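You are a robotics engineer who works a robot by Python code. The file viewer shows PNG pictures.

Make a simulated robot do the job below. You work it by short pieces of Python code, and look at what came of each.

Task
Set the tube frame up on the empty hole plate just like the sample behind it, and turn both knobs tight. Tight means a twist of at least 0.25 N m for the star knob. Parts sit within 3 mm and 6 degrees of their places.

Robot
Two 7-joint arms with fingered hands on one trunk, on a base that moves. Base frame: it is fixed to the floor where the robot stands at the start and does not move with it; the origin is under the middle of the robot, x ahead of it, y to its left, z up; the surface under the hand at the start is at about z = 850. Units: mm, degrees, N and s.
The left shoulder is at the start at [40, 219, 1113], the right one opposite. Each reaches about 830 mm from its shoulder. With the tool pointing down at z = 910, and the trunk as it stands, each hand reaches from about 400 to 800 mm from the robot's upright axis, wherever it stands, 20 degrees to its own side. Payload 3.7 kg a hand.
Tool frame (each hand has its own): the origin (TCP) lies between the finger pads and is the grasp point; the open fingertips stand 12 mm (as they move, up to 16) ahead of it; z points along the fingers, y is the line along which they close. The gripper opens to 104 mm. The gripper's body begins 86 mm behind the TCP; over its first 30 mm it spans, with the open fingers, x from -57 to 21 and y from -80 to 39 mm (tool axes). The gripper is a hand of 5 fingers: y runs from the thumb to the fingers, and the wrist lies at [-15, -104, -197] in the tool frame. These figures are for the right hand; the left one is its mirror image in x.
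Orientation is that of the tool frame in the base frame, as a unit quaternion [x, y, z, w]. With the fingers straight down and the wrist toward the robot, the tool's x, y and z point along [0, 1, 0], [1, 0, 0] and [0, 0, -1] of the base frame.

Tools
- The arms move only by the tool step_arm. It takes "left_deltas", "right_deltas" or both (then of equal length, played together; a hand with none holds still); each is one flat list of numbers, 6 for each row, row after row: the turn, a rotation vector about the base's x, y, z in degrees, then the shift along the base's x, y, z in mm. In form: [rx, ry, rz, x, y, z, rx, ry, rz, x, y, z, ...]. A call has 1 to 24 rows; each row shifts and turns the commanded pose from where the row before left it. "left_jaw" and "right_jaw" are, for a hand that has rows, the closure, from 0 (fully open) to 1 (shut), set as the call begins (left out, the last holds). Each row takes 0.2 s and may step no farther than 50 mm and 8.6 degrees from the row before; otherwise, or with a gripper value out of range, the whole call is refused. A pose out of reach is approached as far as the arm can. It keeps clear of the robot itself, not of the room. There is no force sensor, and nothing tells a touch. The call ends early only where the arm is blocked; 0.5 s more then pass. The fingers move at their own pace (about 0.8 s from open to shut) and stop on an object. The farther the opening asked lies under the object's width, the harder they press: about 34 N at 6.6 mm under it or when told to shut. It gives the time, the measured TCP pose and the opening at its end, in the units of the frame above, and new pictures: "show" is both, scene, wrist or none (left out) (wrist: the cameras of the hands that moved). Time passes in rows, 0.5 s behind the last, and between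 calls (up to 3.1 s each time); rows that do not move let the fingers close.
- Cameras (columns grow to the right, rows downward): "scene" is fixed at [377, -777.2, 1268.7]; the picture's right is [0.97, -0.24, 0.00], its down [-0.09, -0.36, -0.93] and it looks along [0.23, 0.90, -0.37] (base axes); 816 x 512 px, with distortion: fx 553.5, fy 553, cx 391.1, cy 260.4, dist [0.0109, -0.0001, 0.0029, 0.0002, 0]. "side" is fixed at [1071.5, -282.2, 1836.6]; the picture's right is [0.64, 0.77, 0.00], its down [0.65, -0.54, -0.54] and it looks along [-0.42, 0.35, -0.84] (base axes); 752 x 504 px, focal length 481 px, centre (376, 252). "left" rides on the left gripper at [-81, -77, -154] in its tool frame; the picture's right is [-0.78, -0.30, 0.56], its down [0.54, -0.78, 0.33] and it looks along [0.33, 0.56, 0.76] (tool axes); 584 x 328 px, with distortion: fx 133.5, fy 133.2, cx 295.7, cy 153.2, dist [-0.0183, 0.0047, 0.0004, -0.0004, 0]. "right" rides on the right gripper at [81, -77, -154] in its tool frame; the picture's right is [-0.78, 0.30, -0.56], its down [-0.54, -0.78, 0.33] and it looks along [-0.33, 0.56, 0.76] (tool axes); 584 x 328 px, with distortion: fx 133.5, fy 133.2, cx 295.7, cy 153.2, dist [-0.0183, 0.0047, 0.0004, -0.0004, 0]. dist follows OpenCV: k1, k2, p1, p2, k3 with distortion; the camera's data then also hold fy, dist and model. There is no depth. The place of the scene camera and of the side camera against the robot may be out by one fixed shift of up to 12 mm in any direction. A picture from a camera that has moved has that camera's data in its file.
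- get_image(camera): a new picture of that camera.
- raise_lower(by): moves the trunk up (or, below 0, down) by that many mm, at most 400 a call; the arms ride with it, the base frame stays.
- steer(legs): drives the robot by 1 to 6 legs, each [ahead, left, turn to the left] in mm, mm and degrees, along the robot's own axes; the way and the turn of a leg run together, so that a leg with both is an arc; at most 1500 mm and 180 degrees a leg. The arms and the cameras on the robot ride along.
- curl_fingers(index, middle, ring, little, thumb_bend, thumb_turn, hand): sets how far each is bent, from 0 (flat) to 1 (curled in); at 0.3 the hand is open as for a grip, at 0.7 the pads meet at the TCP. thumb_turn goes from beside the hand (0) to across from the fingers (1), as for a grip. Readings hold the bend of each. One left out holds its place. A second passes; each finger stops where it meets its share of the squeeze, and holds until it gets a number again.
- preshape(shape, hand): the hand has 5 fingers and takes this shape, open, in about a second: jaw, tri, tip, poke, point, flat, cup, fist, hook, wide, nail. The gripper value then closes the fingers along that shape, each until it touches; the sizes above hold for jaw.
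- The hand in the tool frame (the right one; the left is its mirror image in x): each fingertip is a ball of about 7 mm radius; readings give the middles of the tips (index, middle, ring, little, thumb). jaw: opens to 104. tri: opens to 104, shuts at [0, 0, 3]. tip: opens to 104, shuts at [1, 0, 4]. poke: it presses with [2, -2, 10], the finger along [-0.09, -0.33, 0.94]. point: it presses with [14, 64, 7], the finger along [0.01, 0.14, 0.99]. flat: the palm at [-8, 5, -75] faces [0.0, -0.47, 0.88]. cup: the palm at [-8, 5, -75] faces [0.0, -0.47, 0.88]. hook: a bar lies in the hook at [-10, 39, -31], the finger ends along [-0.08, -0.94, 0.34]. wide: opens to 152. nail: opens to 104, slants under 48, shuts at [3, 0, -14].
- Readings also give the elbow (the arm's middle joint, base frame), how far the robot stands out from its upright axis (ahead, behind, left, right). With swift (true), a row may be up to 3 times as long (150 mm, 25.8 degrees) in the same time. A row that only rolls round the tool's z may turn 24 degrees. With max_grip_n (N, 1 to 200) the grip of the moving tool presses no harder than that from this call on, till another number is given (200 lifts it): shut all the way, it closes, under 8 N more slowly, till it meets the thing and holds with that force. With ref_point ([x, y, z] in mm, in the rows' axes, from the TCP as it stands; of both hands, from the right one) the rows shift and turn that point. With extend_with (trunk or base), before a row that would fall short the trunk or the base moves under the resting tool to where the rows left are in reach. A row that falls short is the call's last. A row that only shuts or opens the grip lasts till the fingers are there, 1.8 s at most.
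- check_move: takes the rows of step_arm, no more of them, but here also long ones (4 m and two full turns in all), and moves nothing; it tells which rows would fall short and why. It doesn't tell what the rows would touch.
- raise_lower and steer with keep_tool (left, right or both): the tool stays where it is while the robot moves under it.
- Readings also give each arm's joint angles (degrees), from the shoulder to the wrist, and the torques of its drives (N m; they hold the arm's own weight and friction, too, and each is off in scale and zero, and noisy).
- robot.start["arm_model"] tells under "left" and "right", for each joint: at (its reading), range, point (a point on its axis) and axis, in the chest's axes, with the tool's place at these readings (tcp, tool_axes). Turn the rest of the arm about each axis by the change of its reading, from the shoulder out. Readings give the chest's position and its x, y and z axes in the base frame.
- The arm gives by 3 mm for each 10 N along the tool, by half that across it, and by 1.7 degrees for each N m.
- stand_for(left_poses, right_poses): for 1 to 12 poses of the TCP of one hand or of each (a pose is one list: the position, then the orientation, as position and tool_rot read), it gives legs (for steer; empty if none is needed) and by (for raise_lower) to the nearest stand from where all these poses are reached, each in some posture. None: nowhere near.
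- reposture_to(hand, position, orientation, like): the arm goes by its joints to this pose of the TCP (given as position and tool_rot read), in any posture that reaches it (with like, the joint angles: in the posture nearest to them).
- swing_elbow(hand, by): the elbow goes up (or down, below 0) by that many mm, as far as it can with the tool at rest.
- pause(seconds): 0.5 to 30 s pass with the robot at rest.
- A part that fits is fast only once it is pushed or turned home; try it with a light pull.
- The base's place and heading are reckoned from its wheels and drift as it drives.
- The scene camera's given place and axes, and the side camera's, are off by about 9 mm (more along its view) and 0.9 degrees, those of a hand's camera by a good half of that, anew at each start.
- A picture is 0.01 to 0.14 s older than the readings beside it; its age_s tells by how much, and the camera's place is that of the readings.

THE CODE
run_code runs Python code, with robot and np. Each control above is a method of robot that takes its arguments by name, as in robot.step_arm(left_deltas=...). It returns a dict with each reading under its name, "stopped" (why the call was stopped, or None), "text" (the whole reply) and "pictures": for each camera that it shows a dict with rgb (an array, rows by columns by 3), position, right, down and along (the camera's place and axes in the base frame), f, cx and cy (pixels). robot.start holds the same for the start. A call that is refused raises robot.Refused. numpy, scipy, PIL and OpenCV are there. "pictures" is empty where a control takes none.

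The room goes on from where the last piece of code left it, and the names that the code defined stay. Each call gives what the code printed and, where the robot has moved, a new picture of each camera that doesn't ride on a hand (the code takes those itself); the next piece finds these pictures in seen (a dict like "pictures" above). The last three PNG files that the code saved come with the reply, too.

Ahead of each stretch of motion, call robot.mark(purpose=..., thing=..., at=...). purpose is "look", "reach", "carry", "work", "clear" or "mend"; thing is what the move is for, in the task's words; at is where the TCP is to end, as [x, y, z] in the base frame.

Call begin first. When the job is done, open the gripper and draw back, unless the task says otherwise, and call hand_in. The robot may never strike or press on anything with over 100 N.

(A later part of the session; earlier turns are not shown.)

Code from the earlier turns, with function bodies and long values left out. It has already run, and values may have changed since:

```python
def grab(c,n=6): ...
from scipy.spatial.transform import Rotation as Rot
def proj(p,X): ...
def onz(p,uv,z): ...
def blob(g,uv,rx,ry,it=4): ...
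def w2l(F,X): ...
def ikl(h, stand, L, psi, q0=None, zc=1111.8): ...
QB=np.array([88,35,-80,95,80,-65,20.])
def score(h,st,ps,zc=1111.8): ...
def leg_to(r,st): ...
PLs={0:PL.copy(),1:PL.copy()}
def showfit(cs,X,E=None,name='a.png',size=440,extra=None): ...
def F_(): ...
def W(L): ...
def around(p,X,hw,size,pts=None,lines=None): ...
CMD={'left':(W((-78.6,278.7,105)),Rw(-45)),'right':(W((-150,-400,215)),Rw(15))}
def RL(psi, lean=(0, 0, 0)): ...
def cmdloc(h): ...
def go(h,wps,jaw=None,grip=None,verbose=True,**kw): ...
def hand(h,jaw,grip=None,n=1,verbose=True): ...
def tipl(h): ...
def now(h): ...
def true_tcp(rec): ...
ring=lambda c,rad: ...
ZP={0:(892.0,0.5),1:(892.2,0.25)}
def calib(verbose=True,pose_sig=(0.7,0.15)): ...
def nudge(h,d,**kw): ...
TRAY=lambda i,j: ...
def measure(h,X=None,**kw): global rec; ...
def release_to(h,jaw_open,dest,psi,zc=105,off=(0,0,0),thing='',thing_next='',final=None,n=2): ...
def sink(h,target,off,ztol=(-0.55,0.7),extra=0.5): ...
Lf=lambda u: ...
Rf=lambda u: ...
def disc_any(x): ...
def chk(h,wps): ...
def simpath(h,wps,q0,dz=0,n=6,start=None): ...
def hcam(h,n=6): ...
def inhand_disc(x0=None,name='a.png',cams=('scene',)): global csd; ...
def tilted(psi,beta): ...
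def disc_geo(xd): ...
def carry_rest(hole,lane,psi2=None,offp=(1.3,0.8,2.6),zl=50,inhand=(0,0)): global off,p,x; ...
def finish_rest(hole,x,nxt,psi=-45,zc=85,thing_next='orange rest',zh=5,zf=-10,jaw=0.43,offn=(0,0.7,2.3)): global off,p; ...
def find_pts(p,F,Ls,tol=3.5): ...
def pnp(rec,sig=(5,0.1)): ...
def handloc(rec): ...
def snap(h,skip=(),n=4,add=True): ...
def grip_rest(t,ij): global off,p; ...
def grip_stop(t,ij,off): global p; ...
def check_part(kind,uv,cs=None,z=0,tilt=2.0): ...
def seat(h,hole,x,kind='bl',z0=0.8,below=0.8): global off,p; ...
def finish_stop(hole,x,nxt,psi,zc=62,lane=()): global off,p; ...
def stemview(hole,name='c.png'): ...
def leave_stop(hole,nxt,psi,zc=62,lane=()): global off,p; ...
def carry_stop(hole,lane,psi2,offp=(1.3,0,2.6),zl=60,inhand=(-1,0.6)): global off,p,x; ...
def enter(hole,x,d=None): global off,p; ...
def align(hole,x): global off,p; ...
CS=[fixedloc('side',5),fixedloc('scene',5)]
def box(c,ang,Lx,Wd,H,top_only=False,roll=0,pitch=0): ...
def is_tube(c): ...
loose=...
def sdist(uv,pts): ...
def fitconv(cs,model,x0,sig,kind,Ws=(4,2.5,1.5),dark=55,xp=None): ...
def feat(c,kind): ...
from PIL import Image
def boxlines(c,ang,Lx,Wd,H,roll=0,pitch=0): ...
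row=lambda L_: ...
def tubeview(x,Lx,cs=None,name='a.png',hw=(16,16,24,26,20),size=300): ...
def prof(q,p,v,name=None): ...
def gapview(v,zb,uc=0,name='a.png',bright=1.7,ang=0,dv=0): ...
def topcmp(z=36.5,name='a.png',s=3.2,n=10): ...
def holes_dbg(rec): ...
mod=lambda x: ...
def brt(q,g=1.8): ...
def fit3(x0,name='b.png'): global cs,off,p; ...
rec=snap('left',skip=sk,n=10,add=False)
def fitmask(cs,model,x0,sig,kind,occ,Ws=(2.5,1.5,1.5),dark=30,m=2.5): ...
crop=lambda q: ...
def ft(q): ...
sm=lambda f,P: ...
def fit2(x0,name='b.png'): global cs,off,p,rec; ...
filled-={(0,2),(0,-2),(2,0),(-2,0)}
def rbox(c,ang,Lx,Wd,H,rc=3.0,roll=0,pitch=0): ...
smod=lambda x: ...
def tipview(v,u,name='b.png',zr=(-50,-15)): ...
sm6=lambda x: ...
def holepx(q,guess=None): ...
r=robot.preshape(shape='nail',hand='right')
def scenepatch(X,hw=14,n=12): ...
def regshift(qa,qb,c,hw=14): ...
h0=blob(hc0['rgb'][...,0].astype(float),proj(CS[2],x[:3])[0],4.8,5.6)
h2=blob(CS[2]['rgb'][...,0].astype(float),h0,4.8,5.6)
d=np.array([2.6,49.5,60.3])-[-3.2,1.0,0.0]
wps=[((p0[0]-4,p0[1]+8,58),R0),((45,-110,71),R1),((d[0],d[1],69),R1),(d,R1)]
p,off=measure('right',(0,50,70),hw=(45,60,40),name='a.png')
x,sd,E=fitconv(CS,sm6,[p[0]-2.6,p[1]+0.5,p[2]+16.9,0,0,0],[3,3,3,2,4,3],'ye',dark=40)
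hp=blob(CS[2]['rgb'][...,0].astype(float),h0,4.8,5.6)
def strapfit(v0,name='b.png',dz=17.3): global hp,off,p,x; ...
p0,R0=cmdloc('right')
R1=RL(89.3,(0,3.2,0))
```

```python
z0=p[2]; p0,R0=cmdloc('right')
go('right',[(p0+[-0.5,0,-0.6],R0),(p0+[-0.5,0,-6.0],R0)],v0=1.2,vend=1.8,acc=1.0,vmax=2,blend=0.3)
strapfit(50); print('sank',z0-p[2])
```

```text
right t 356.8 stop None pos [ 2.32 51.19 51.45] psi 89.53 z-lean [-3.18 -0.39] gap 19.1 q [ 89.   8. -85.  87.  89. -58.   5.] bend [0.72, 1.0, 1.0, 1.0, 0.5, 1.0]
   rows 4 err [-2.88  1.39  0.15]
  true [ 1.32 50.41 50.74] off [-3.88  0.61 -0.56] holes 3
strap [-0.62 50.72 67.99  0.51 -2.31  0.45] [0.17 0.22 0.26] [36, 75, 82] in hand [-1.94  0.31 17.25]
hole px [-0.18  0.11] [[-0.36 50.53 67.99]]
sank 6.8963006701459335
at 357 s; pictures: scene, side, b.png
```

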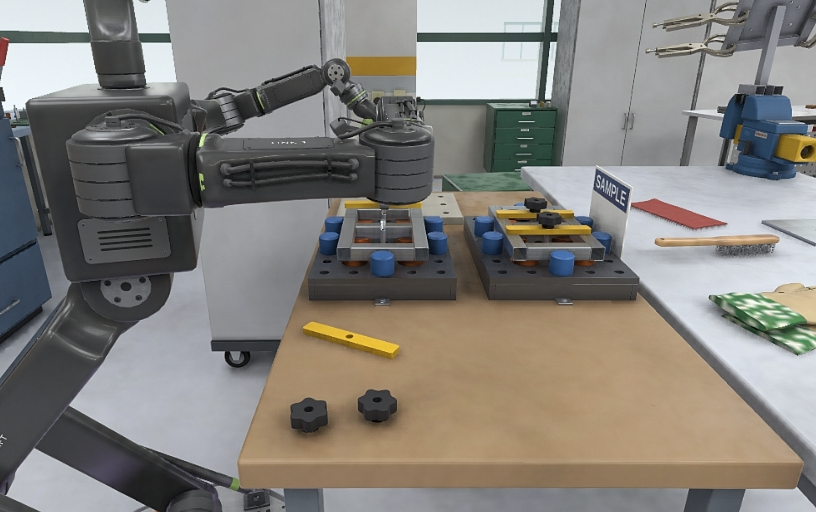

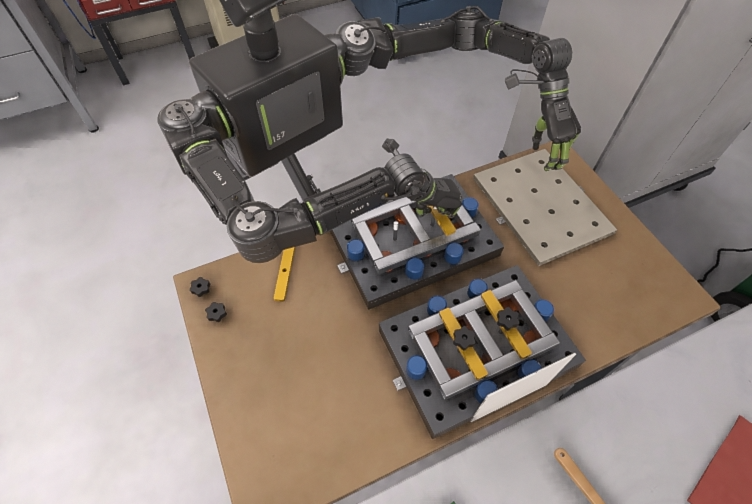

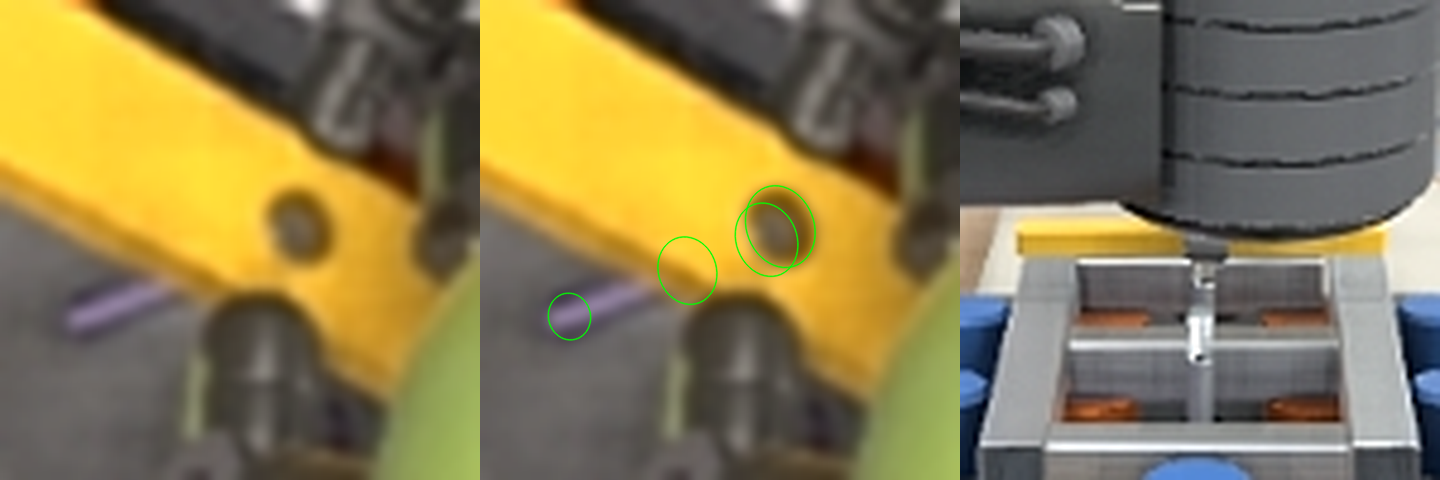

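```python
z0=p[2]; p0,R0=cmdloc('right')
go('right',[(p0+[0.4,-0.5,-19.0],RL(88.9,(0,3.2,0)))],v0=3,vend=2,acc=2,vmax=6)
strapfit(50); print('sank',z0-p[2],r['right_fingertips'])
```

```text
right t 358.3 stop None pos [ 0.72 50.99 34.15] psi 88.94 z-lean [-3.25  0.2 ] gap 19.1 q [ 87.   9. -86.  88.  87. -56.   6.] bend [0.72, 1.0, 1.0, 1.0, 0.5, 1.0]
   rows 5 err [-4.88  1.69  1.85]
  true [ 1.18 49.23 33.17] off [-4.42 -0.07  0.87] holes 3
strap [-0.63 49.46 50.04 -0.24  1.03  0.2 ] [0.16 0.24 0.27] [41, 62, 81] in hand [-1.81  0.23 16.88]
hole px [ 6.23 -9.25] [[ 5.26 67.39 50.04]]
sank 17.575237843271765 [[3.5, 16.8, -14.4], [-9.4, -2.7, -58.7], [-25.8, -4.4, -66.2], [-37.3, -6.1, -69.9], [2.7, -18.0, -14.7]]
at 358 s; pictures: scene, side, b.png
```

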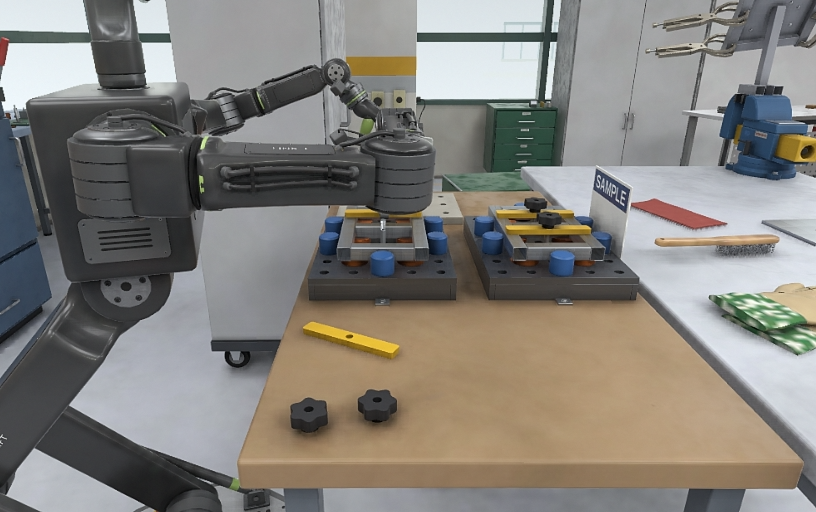

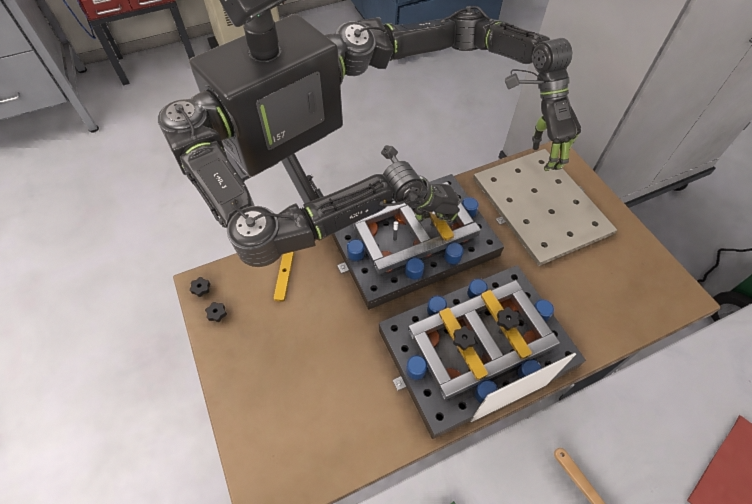

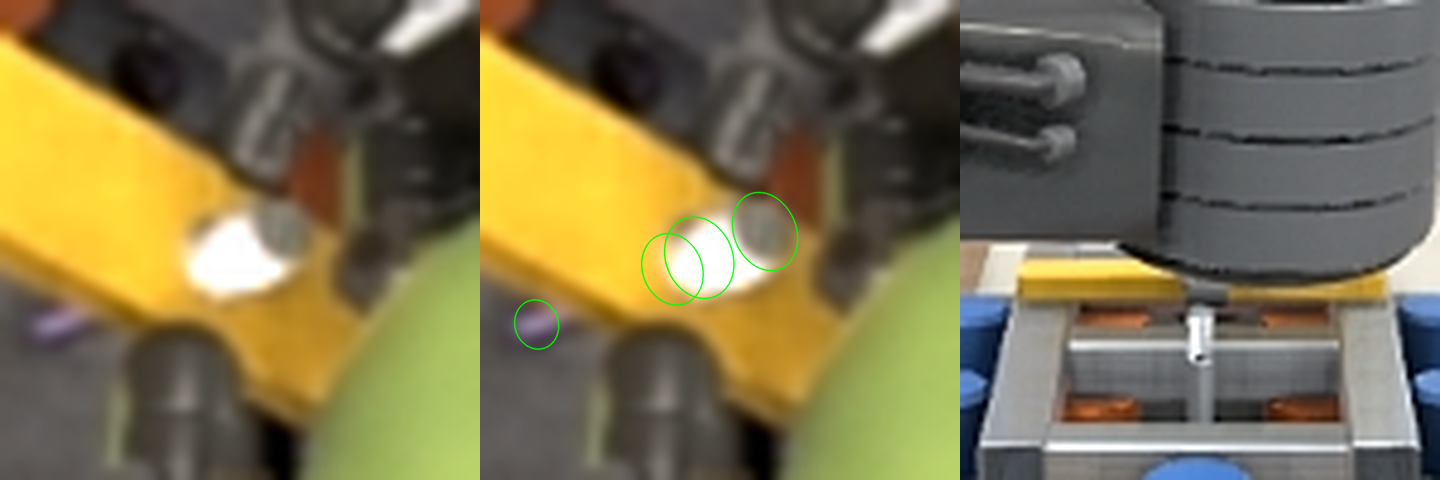

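```python
p0,R0=cmdloc('right'); robot.mark(purpose='clear',thing='yellow strap',at=W(p0+[0,0,45]).tolist())
hand('right',1-35/104)
go('right',[(p0+[1,0,36],R0),((12,-10,80),RL(90))],v0=6,acc=10,vend=12,blend=15)
topcmp(46.8)
t=loose['s1']
def okrange(st,k,zc):
    ps=list(range(-120,241,10)); sc=score('right',st,[(k,p_) for p_ in ps],zc); ok=[p_ for p_,s_ in zip(ps,sc) if s_>=5]; return (min(ok),max(ok),len(ok)) if ok else None
ch=w2l(F_(),r['chest position'])[0]; print(ch)
for st,dz in[((-392,-208,15),0),((-392,-208,15),60),((-392,-208,15),100),((-440,-200,15),0),((-470,-180,15),0),((-450,-150,10),0),((-450,-120,5),0),((-450,-150,20),0)]:
    zc=1111.8+dz
    print(st,dz,score('right',st,[((t[0],t[1],-48),61),((t[0],t[1],-20),61),((t[0]+20,t[1]+60,60),85),((-78.6,-504,-25),90),((-1.7,-486.7,-25),90),((-78.6,-504,30),90)],zc),okrange(st,(0,50,68),zc),okrange(st,(0,-50,68),zc))
```

```text
right t 359.6 stop None pos [ 0.94 50.53 34.05] psi 89.06 z-lean [-3.01  0.11] gap 34.9 q [ 87.   9. -86.  87.  87. -56.   5.] bend [0.67, 0.93, 0.96, 0.98, 0.48, 1.0]
   rows 1 err [-4.66  1.23  1.75]
right t 361.1 stop None pos [ 7.71 -9.05 81.75] psi 89.99 z-lean [ 0.14 -0.21] gap 34.9 q [ 93.  19. -83.  98.  90. -61.   6.] bend [0.67, 0.93, 0.95, 0.96, 0.48, 1.0]
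   rows 5 err [-4.29  0.95  1.75]
[-387.45 -200.56  221.45]
(-392, -208, 15) 0 [-15, -30, 11, 17, 29, 16] (-10, 160, 18) (-70, 190, 27)
(-392, -208, 15) 60 [4, 1, 11, 20, 32, 17] (-10, 160, 18) (-70, 200, 28)
(-392, -208, 15) 100 [9, 6, 12, 23, 35, 19] (-10, 160, 18) (-70, 200, 28)
(-440, -200, 15) 0 [9, 7, 21, 26, 39, 25] (-20, 140, 17) (-70, 170, 25)
(-470, -180, 15) 0 [15, 14, 27, 35, 39, 34] (-30, 140, 18) (-70, 170, 25)
(-450, -150, 10) 0 [15, 14, 27, 36, 39, 35] (-30, 150, 19) (-80, 170, 26)
(-450, -120, 5) 0 [20, 19, 31, 37, 33, 31] (-30, 150, 19) (-90, 170, 27)
(-450, -150, 20) 0 [9, 8, 19, 31, 34, 30] (-60, 170, 24) (-80, 180, 27)
at 361 s; pictures: scene, side, a.png
```

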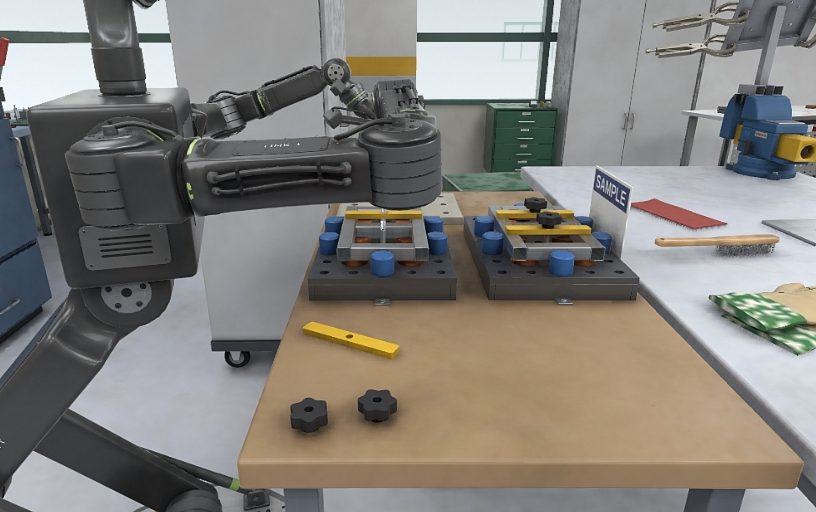

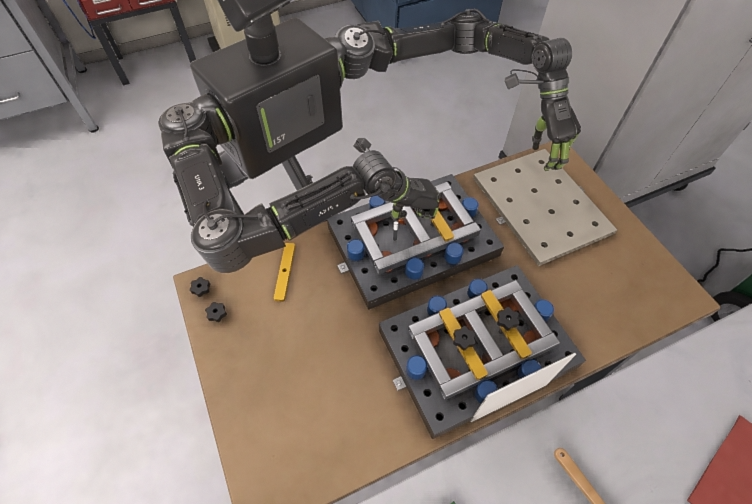

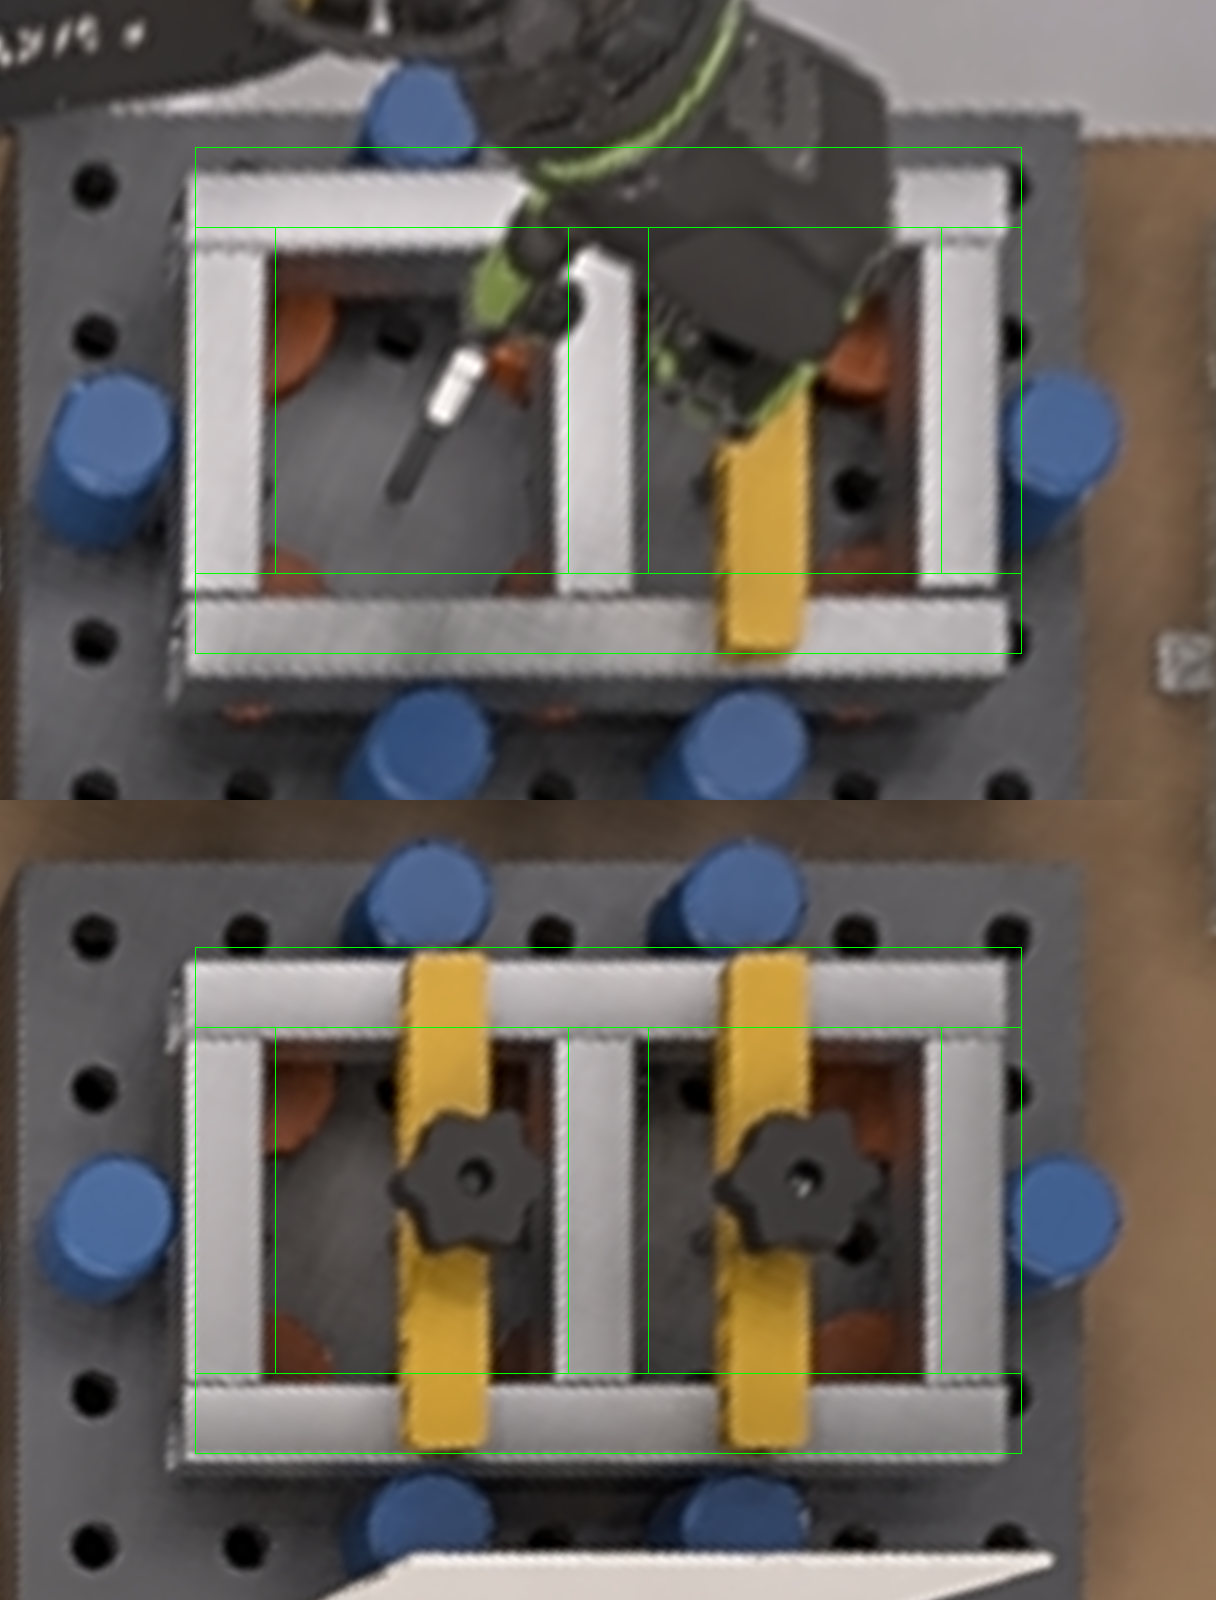

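```python
res=[]
def rng(st,k,zc=1111.8):
    # continuous sweep from the middle outward
    out=[]
    q0,e,m,el=ikl('right',st,k,70,QB,zc)
    for sg in(-1,1):
        q=q0.copy(); a=70
        while abs(a-70)<190:
            q2,e,m,el=ikl('right',st,k,a+sg*10,q,zc)
            if e>2 or m<6: break
            q=q2; a+=sg*10
        out.append(a)
    return out
for u in(-430,-460,-490):
  for v in(-150,-100,-50):
    for hd in(15,25,35):
        st=(u,v,hd); sc=score('right',st,[((t[0],t[1],-48),61),((t[0],t[1],-20),61),((-78.6,-504,-25),70),((-1.7,-486.7,-25),70)])
        if min(sc)<10: continue
        a=rng(st,(0,50,68)); b=rng(st,(0,-50,68)); print(st,sc,a,b,a[1]-a[0],b[1]-b[0])
```

```text
(-430, -100, 15) [11, 10, 28, 36] [-70, 170] [-80, 180] 240 260
(-430, -50, 15) [16, 15, 29, 34] [-80, 180] [-80, 190] 260 270
(-430, -50, 25) [13, 12, 13, 26] [-70, 190] [40, 200] 260 160
(-460, -150, 15) [14, 13, 30, 40] [-40, 160] [-90, 170] 200 260
(-460, -100, 15) [17, 16, 34, 35] [-70, 160] [-80, 170] 230 250
(-460, -100, 25) [12, 11, 17, 31] [-80, 180] [-70, 190] 260 260
(-460, -50, 15) [22, 21, 34, 32] [-90, 170] [-80, 180] 260 260
(-460, -50, 25) [18, 17, 18, 31] [-80, 180] [-70, 190] 260 260
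(-490, -150, 15) [20, 19, 36, 40] [-40, 140] [-80, 160] 180 240
(-490, -150, 25) [14, 13, 23, 38] [-60, 160] [-80, 170] 220 250
(-490, -100, 15) [23, 22, 36, 36] [-60, 160] [-90, 160] 220 250
(-490, -100, 25) [18, 17, 22, 37] [-70, 170] [-80, 180] 240 260
(-490, -50, 15) [27, 26, 34, 32] [-80, 160] [-90, 170] 240 260
(-490, -50, 25) [23, 22, 23, 36] [-80, 170] [-80, 180] 250 260
at 361 s; pictures: none, as the robot has not moved
```

```python
st3=(-455,-55,15); leg=leg_to(r,st3); leg[2]=0.0; print(leg)
t=loose['s1']; robot.mark(purpose='mend',thing='yellow strap',at=W((t[0],t[1],-48)).tolist())
r1=r
r=robot.steer(legs=[leg],keep_tool='both'); print(r['text'])
```

```text
[-30.344998780972997, 164.1206712377459, 0.0]
time_s: 365.1
left_position: [694.8, 539.0, 992.6]
left_tool_rot: [0.816, 0.577, -0.001, 0.002]
left_finger_gap: 53.9
left_shape: tri
left_bend: [0.49, 0.49, 0.95, 0.96, 0.49, 1.0]
left_fingertips: [[-8.5, 34.4, 3.8], [8.3, 35.1, 3.4], [25.5, -7.0, -56.0], [36.0, -8.0, -62.2], [0.3, -35.7, 3.8]]
left_joint angles: [73.6, 56.6, -53.7, 100.9, 72.6, -78.3, 18.8]
left_joint torques: [13.01, 3.25, 7.83, 1.53, -0.13, 0.73, -0.09]
left_elbow: [379.0, 744.7, 1073.9]
right_position: [624.3, 191.5, 973.2]
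right_tool_rot: [0.125, 0.992, -0.003, 0.0]
right_finger_gap: 34.9
right_shape: nail
right_bend: [0.67, 0.93, 0.95, 0.96, 0.48, 1.0]
right_fingertips: [[2.1, 25.0, -14.1], [-9.2, -3.4, -47.0], [-25.1, -7.0, -56.0], [-36.1, -7.8, -61.7], [2.1, -25.2, -14.7]]
right_joint angles: [88.0, 43.1, -77.0, 102.7, 101.0, -66.2, -16.6]
right_joint torques: [14.28, 0.43, 6.9, -0.54, 0.14, 0.75, 0.03]
right_elbow: [449.3, -152.0, 1110.1]
trunk travel left (down, up): [-354.0, 117.0]
robot x, y, heading: [160.2, 265.9, 0.7]
stands out: [607.0, 371.0, 552.0, 492.0]
chest position: [163.5, 266.7, 1115.3]
chest axes: [[0.9999, 0.0112, -0.0023], [-0.0112, 0.9999, -0.0004], [0.0023, 0.0004, 1.0]]
at 365 s; pictures: scene, side
```

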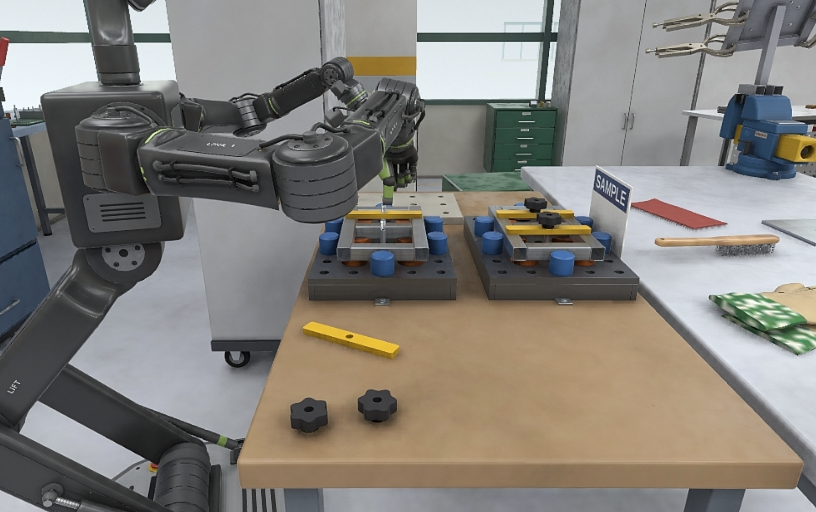

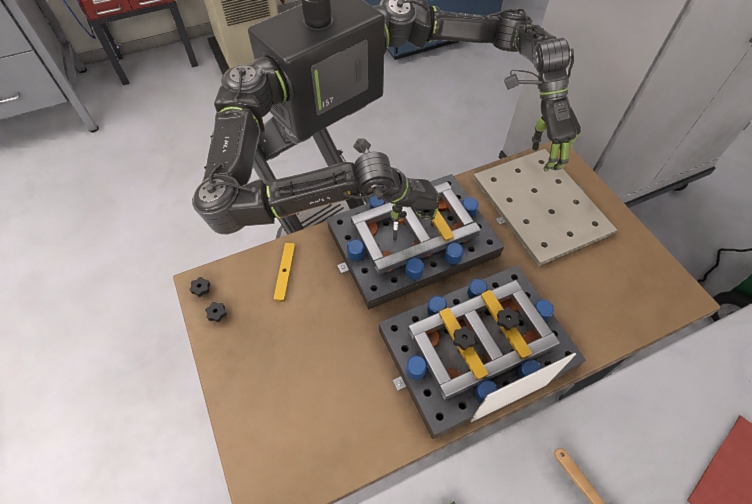

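```python
import re,json
def cmdsync(h,apply=True):
    c=robot.check_move(**{h+'_deltas':[0,0,0,0,0,0.01]}); T=np.array(json.loads(re.search(r'(\[\[.*\]\])',c['text']).group(1)))
    Tt=np.array(r[h+'_fingertips']); pc=(T-Tt@CMD[h][1].T).mean(0)
    print(h,'internal-CMD',pc-CMD[h][0],'read-internal',np.array(r[h+'_position'])-pc,'rot read-CMD',np.degrees(Rot.from_matrix(Rot.from_quat(r[h+'_tool_rot']).as_matrix()@CMD[h][1].T).as_rotvec()))
    if apply: CMD[h]=(pc,CMD[h][1])
for h in('left','right'): cmdsync(h)
PLs[3]=PLs[2].copy(); ST=3; ZP[3]=(892.1,0.35)
for h in('left','right'):
    rec=snap(h,skip=filled,n=8); print(h,len(rec['o']))
calib()
for h in('left','right'): measure(h)
```

```text
left internal-CMD [-0.42 -1.67 -0.19] read-internal [-0.17  0.38  0.64] rot read-CMD [-0.25 -0.04 -0.12]
right internal-CMD [-4.43  0.13  1.75] read-internal [ 0.01  0.45 -0.7 ] rot read-CMD [-0.34  0.04 -0.01]
left 2
right 5
plate@ 3 [619.14 202.3  892.07 -14.37] [1.02 1.02 0.3  0.18] D {'left': array([ 3.19,  0.46, -9.86,  0.2 , -0.19, -0.19]), 'right': array([-0.19, -2.45, -3.21,  0.55,  0.27,  0.11])} rms 0.44
  true [-10.25 344.26 101.08] off [-0.27 -0.37  1.19] holes 2
  true [  8.6  -11.64  81.12] off [ 0.82 -2.02 -0.71] holes 5
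at 365 s; pictures: scene, side
```

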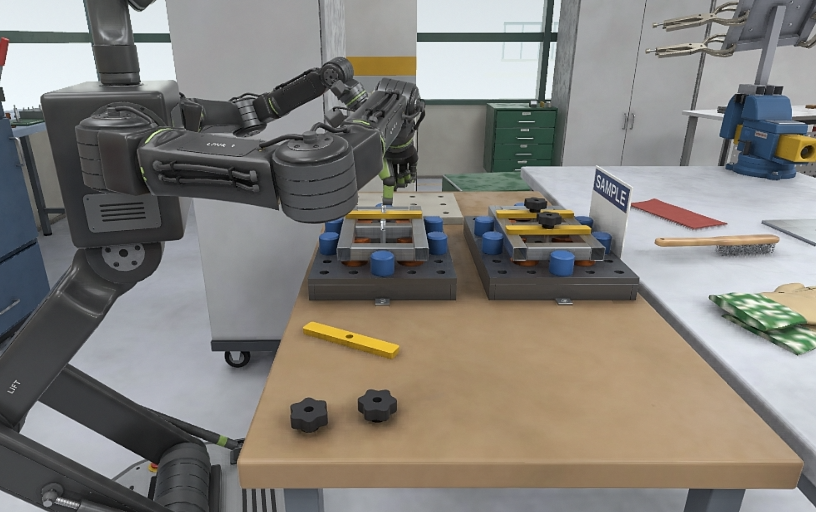

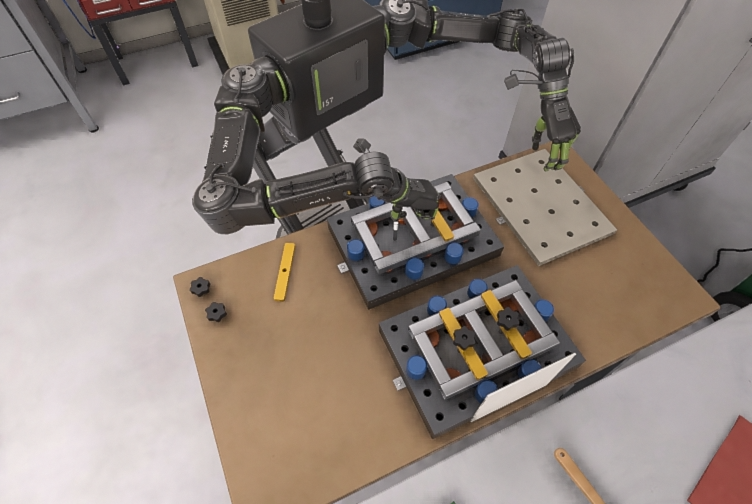

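```python
t=loose['s1']; p0,R0=cmdloc('right'); psi=t[2]+90; R1=RL(psi); xt=R1[:,0]
g=np.array([t[0],t[1],-30.0])-2.7*xt; d=g-[0.6,-1.2,-0.3]
go('right',[((p0[0]-8,-150,72),RL(82)),((d[0],d[1],10),R1),(d,R1)],v0=8,acc=12,vmax=48,vend=5,blend=35)
p,off=measure('right',(t[0],t[1],-25),hw=(40,60,45),name='a.png'); holes_dbg(rec)
x,sd,E=fitconv(CS,sm6,[t[0],t[1],-31.3,t[2],0,0],[3,3,0.4,2,0.5,0.3],'ye',dark=40); print(x,sd,[len(e) for e in E])
hp=blob(CS[2]['rgb'][...,0].astype(float),proj(CS[2],x[:3])[0],4.4,5); hh=onz(CS[2],hp[None],-31.2)[0]; print(hh,'in tool',R1.T@(hh-p)); print(r['right_joint torques'])
```

```text
right t 368.3 stop None pos [ -45.16 -315.15  -29.07] psi 61.29 z-lean [-0.04 -0.34] gap 34.9 q [ 72. 101. -87. 123. 106. -44. -35.] bend [0.67, 0.93, 0.95, 0.96, 0.48, 1.0]
   rows 11 err [-0.59 -0.23  0.63]
  true [ -44.47 -317.61  -29.82] off [ 0.1  -2.69 -0.12] holes 3
[(np.int64(-2), np.int64(-3)), (np.int64(-2), np.int64(-2)), (np.int64(2), np.int64(-3))] [[-0.06, -0.05], [0.02, 0.05], [0.06, 0.04]]
[ -46.46 -313.91  -31.57  -28.83    0.09   -0.15] [0.17 0.19 0.16 0.16 0.42 0.15] [35, 112, 73]
[ -47.12 -314.    -31.2 ] in tool [4.05 1.89 1.38]
[3.78, 3.09, 6.22, -0.15, 0.21, 0.69, 0.03]
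at 368 s; pictures: scene, side, a.png
```

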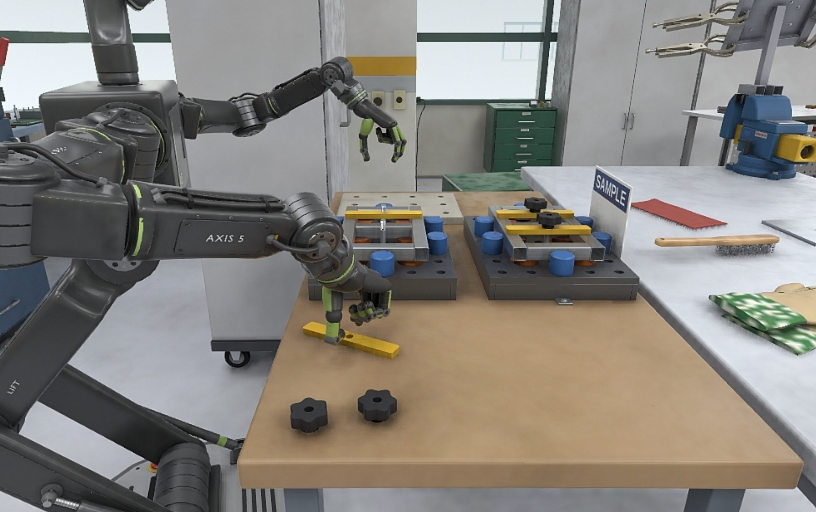

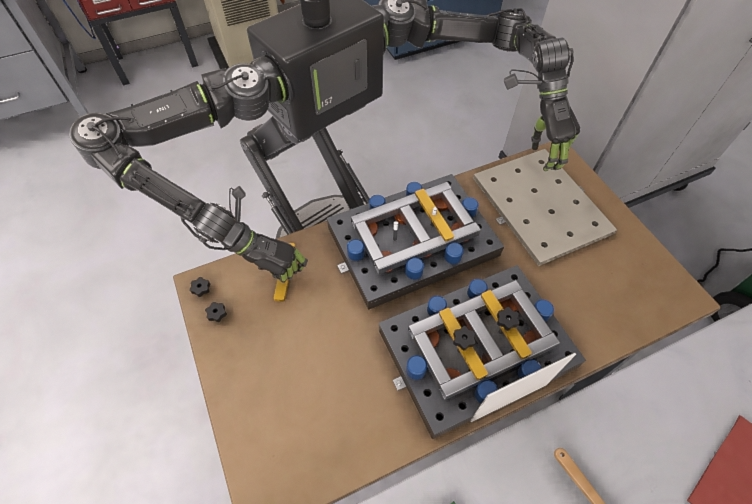

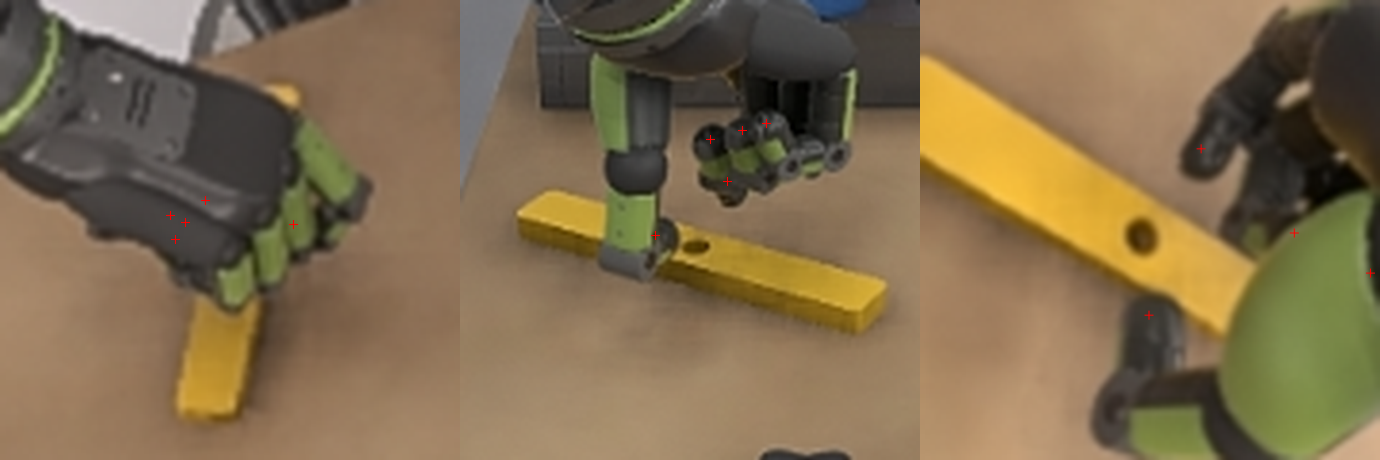

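```python
Rt=true_tcp(rec)[1]
X0=onz(CS[2],h0[None],p[2]+17.1)[0]; tgt_tool=Rt.T@(X0-p); print('target in tool',tgt_tool,'now',Rt.T@(hh-p))
dl=Rt@np.r_[(Rt.T@(hh-p)-tgt_tool)[:2]+[0.2,0],0]; print(dl)
z0=p[2]; p0,R0=cmdloc('right'); tq0=np.array(r['right_joint torques'])
go('right',[(p0+[dl[0],dl[1],-6],R0),(p0+[dl[0],dl[1],-20.0],R0)],v0=4,acc=3,vend=1.3,vmax=6,blend=3); print(r['right_fingertips'],np.array(r['right_joint torques'])-tq0)
p,off=measure('right',(t[0],t[1],-33),hw=(30,30,30),name='a.png'); print('sank',z0-p[2],tipl('right')[[0,4]])
print(blob(CS[2]['rgb'][...,0].astype(float),h0,4.8,5.6)-h0)
```

```text
target in tool [  2.42  -0.45 -17.11] now [4.06 1.89 1.35]
[-0.49  2.94 -0.03]
right t 369.5 stop None pos [ -44.26 -311.83  -48.77] psi 61.40 z-lean [ 0.18 -0.37] gap 35.5 q [ 70. 100. -89. 122. 104. -40. -35.] bend [0.68, 0.93, 0.95, 0.96, 0.48, 1.0]
   rows 5 err [0.8  0.15 0.93]
[[2.1, 25.0, -14.1], [-9.2, -3.4, -47.0], [-25.1, -7.0, -56.0], [-36.1, -7.8, -61.7], [2.1, -25.2, -14.7]] [-0.76  0.97 -1.61  0.16  0.   -0.47 -0.13]
  true [ -44.22 -313.04  -48.74] off [ 0.84 -1.06  0.96] holes 3
sank 18.91240196964631 [[ -34.18 -288.78  -34.78]
 [ -58.21 -332.85  -33.98]]
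[0.63 1.14]
at 369 s; pictures: scene, side, a.png
```

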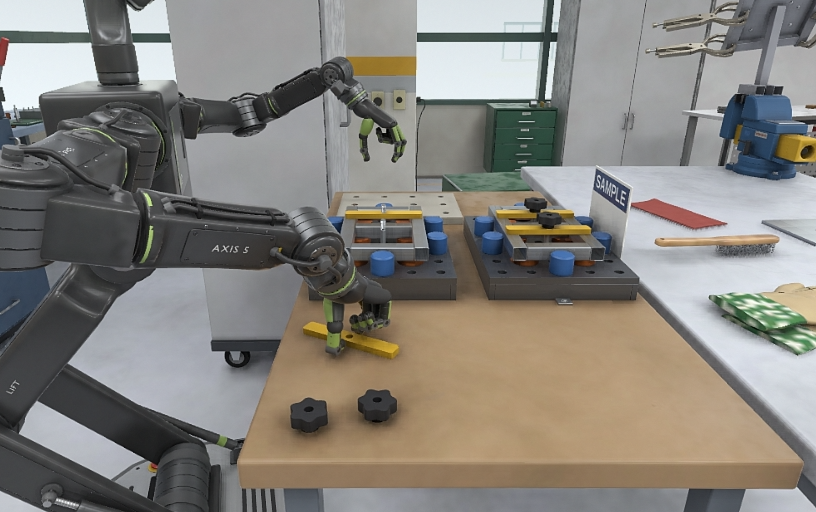

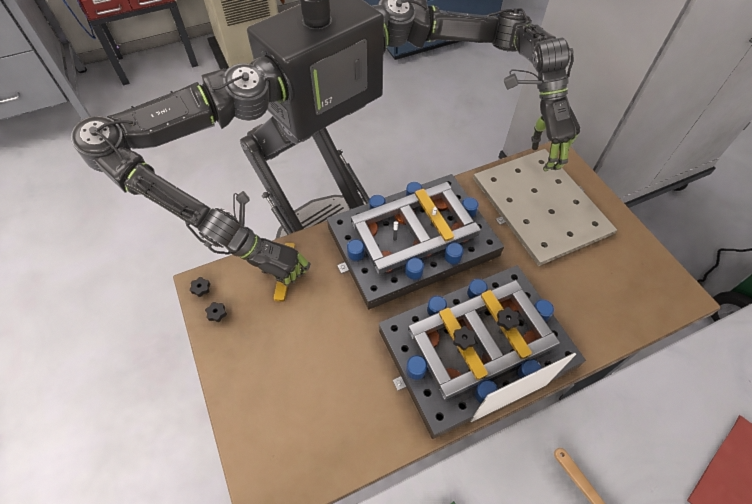

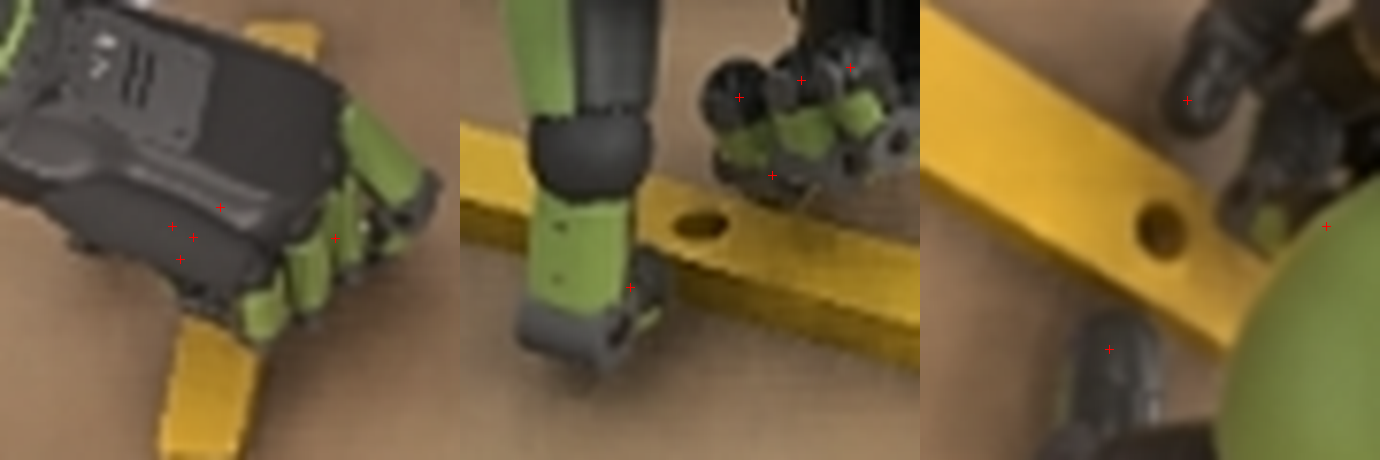

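```python
nudge('right',(0.9,-1.2,0),vend=1.5,acc=1.5); print(np.array(r['right_joint torques'])-tq0)
q=grab('right',8); dpx=blob(q['rgb'][...,0].astype(float),h0,4.8,5.6)-h0; print(dpx,'along',dpx@[0.85,0.52])
if abs(dpx@[0.85,0.52])<0.7:
    hand('right',1.0,grip=7,n=6); print(r['right_fingertips'],np.array(r['right_joint torques'])-tq0)
    p,off=measure('right',(t[0],t[1],-33),hw=(30,30,30),name='a.png'); h1=blob(CS[2]['rgb'][...,0].astype(float),h0,4.8,5.6); print(h1-h0)
```

```text
right t 369.9 stop None pos [ -44.25 -312.24  -49.67] psi 61.29 z-lean [ 0.07 -0.36] gap 35.4 q [ 70. 100. -89. 122. 104. -40. -36.] bend [0.68, 0.93, 0.95, 0.96, 0.48, 1.0]
   rows 1 err [-0.1   0.94  0.03]
[ 0.23  1.48 -0.98 -0.67 -0.14 -0.3  -0.14]
[0.05 0.47] along 0.2927106641570117
right t 372.4 stop None pos [ -44.49 -313.74  -48.27] psi 61.40 z-lean [ 0.18 -0.37] gap 19.2 q [ 70. 100. -89. 122. 104. -41. -36.] bend [0.73, 1.0, 1.0, 1.0, 0.5, 1.0]
   rows 6 err [-0.33 -0.57  1.43]
[[3.1, 15.6, -14.1], [-9.2, -3.1, -58.1], [-25.3, -6.4, -65.8], [-36.7, -6.2, -70.0], [1.6, -19.1, -15.2]] [-0.2   0.29 -1.16  0.01 -0.05 -0.11 -0.04]
  true [ -44.4  -315.9   -48.69] off [-0.24 -2.73  1.01] holes 3
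[-0.32 -0.3 ]
at 372 s; pictures: scene, side, a.png
```

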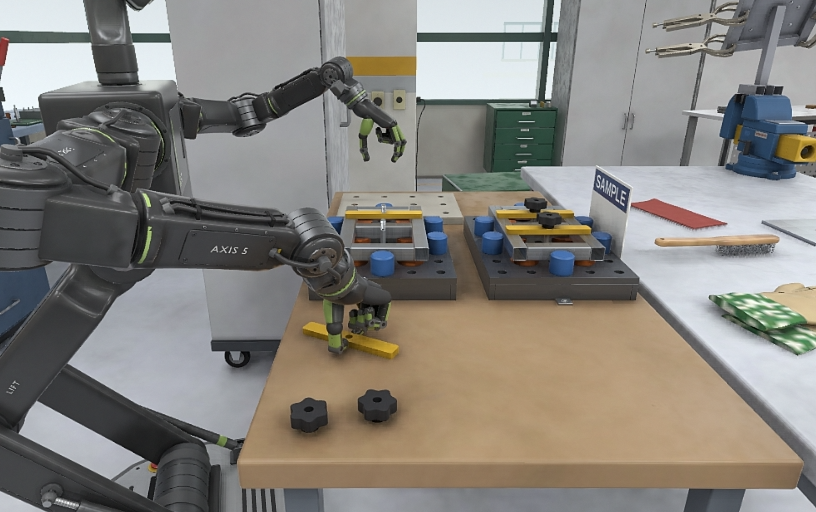

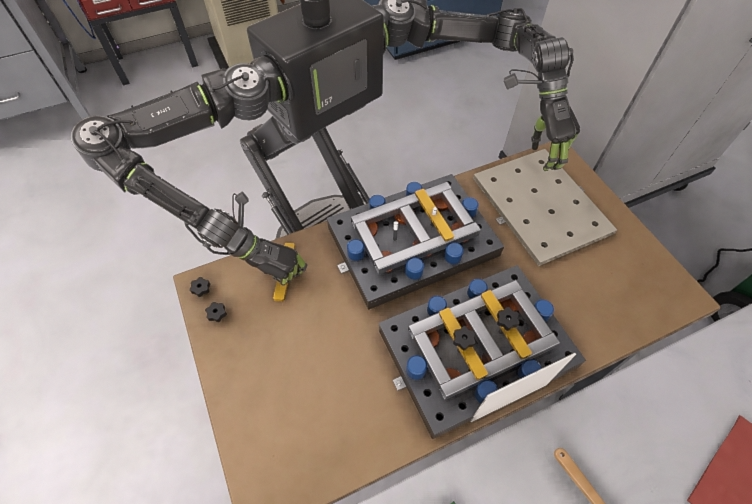

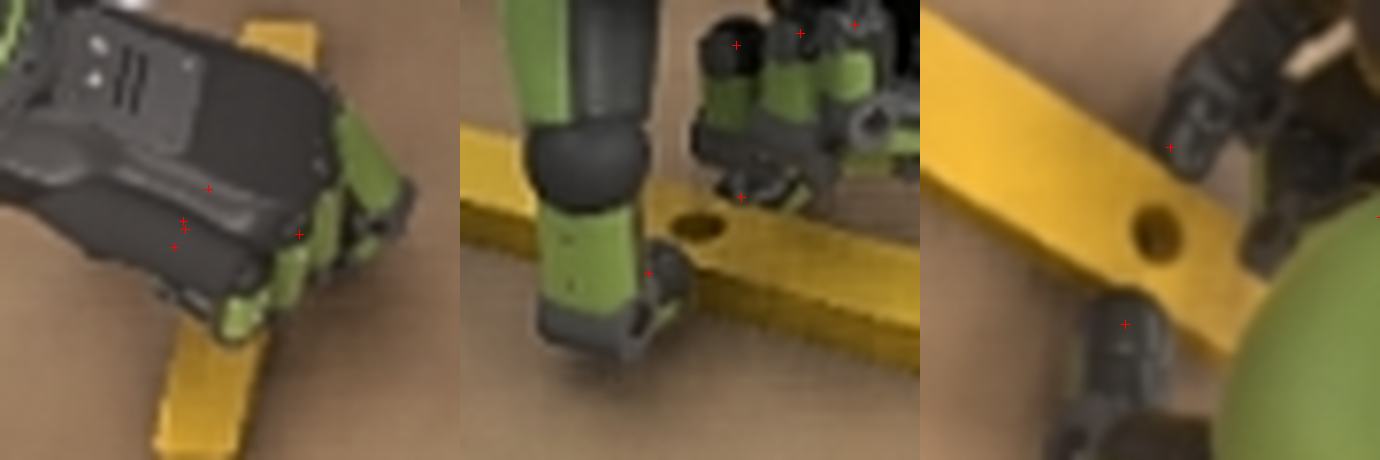

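```python
robot.mark(purpose='carry',thing='yellow strap',at=W((0,-50,33)).tolist())
p0,R0=cmdloc('right')
go('right',[(p0+[0,0,13],R0),((5,-285,p0[2]+20),RL(90))],v0=3,acc=3,vmax=16,vend=6,blend=6,wmax=5); print(r['right_fingertips'])
p,off=measure('right',(5,-285,-12),hw=(45,70,40),name='a.png')
x,sd,E=fitconv(CS,sm6,[p[0]-2.6,p[1],p[2]+17.2,0,0,0],[3,3,3,2,5,5],'ye',dark=40,Ws=(6,4,2.5,1.5)); print(x,sd,[len(e) for e in E],x[:3]-p)
h2=blob(CS[2]['rgb'][...,0].astype(float),h0,4.8,5.6); print(h2-h1)
```

```text
right t 374.6 stop None pos [   6.59 -284.66  -29.97] psi 90.00 z-lean [-0.18 -0.37] gap 18.3 q [ 74.  83. -82. 103. 119. -63. -65.] bend [0.72, 1.0, 1.0, 1.0, 0.5, 1.0]
   rows 9 err [ 1.59  0.34 -0.27]
[[3.0, 16.0, -13.1], [-9.2, -3.1, -58.1], [-24.4, -4.8, -65.3], [-36.9, -5.8, -71.3], [1.9, -19.0, -14.2]]
  true [   5.79 -286.61  -29.52] off [ 0.79 -1.61  0.18] holes 2
[   2.32 -286.92  -14.01   -1.11    0.51   -1.42] [0.15 0.17 0.13 0.2  0.54 0.16] [32, 137, 101] [-3.47 -0.3  15.51]
[-0.48  0.42]
at 375 s; pictures: scene, side, a.png
```

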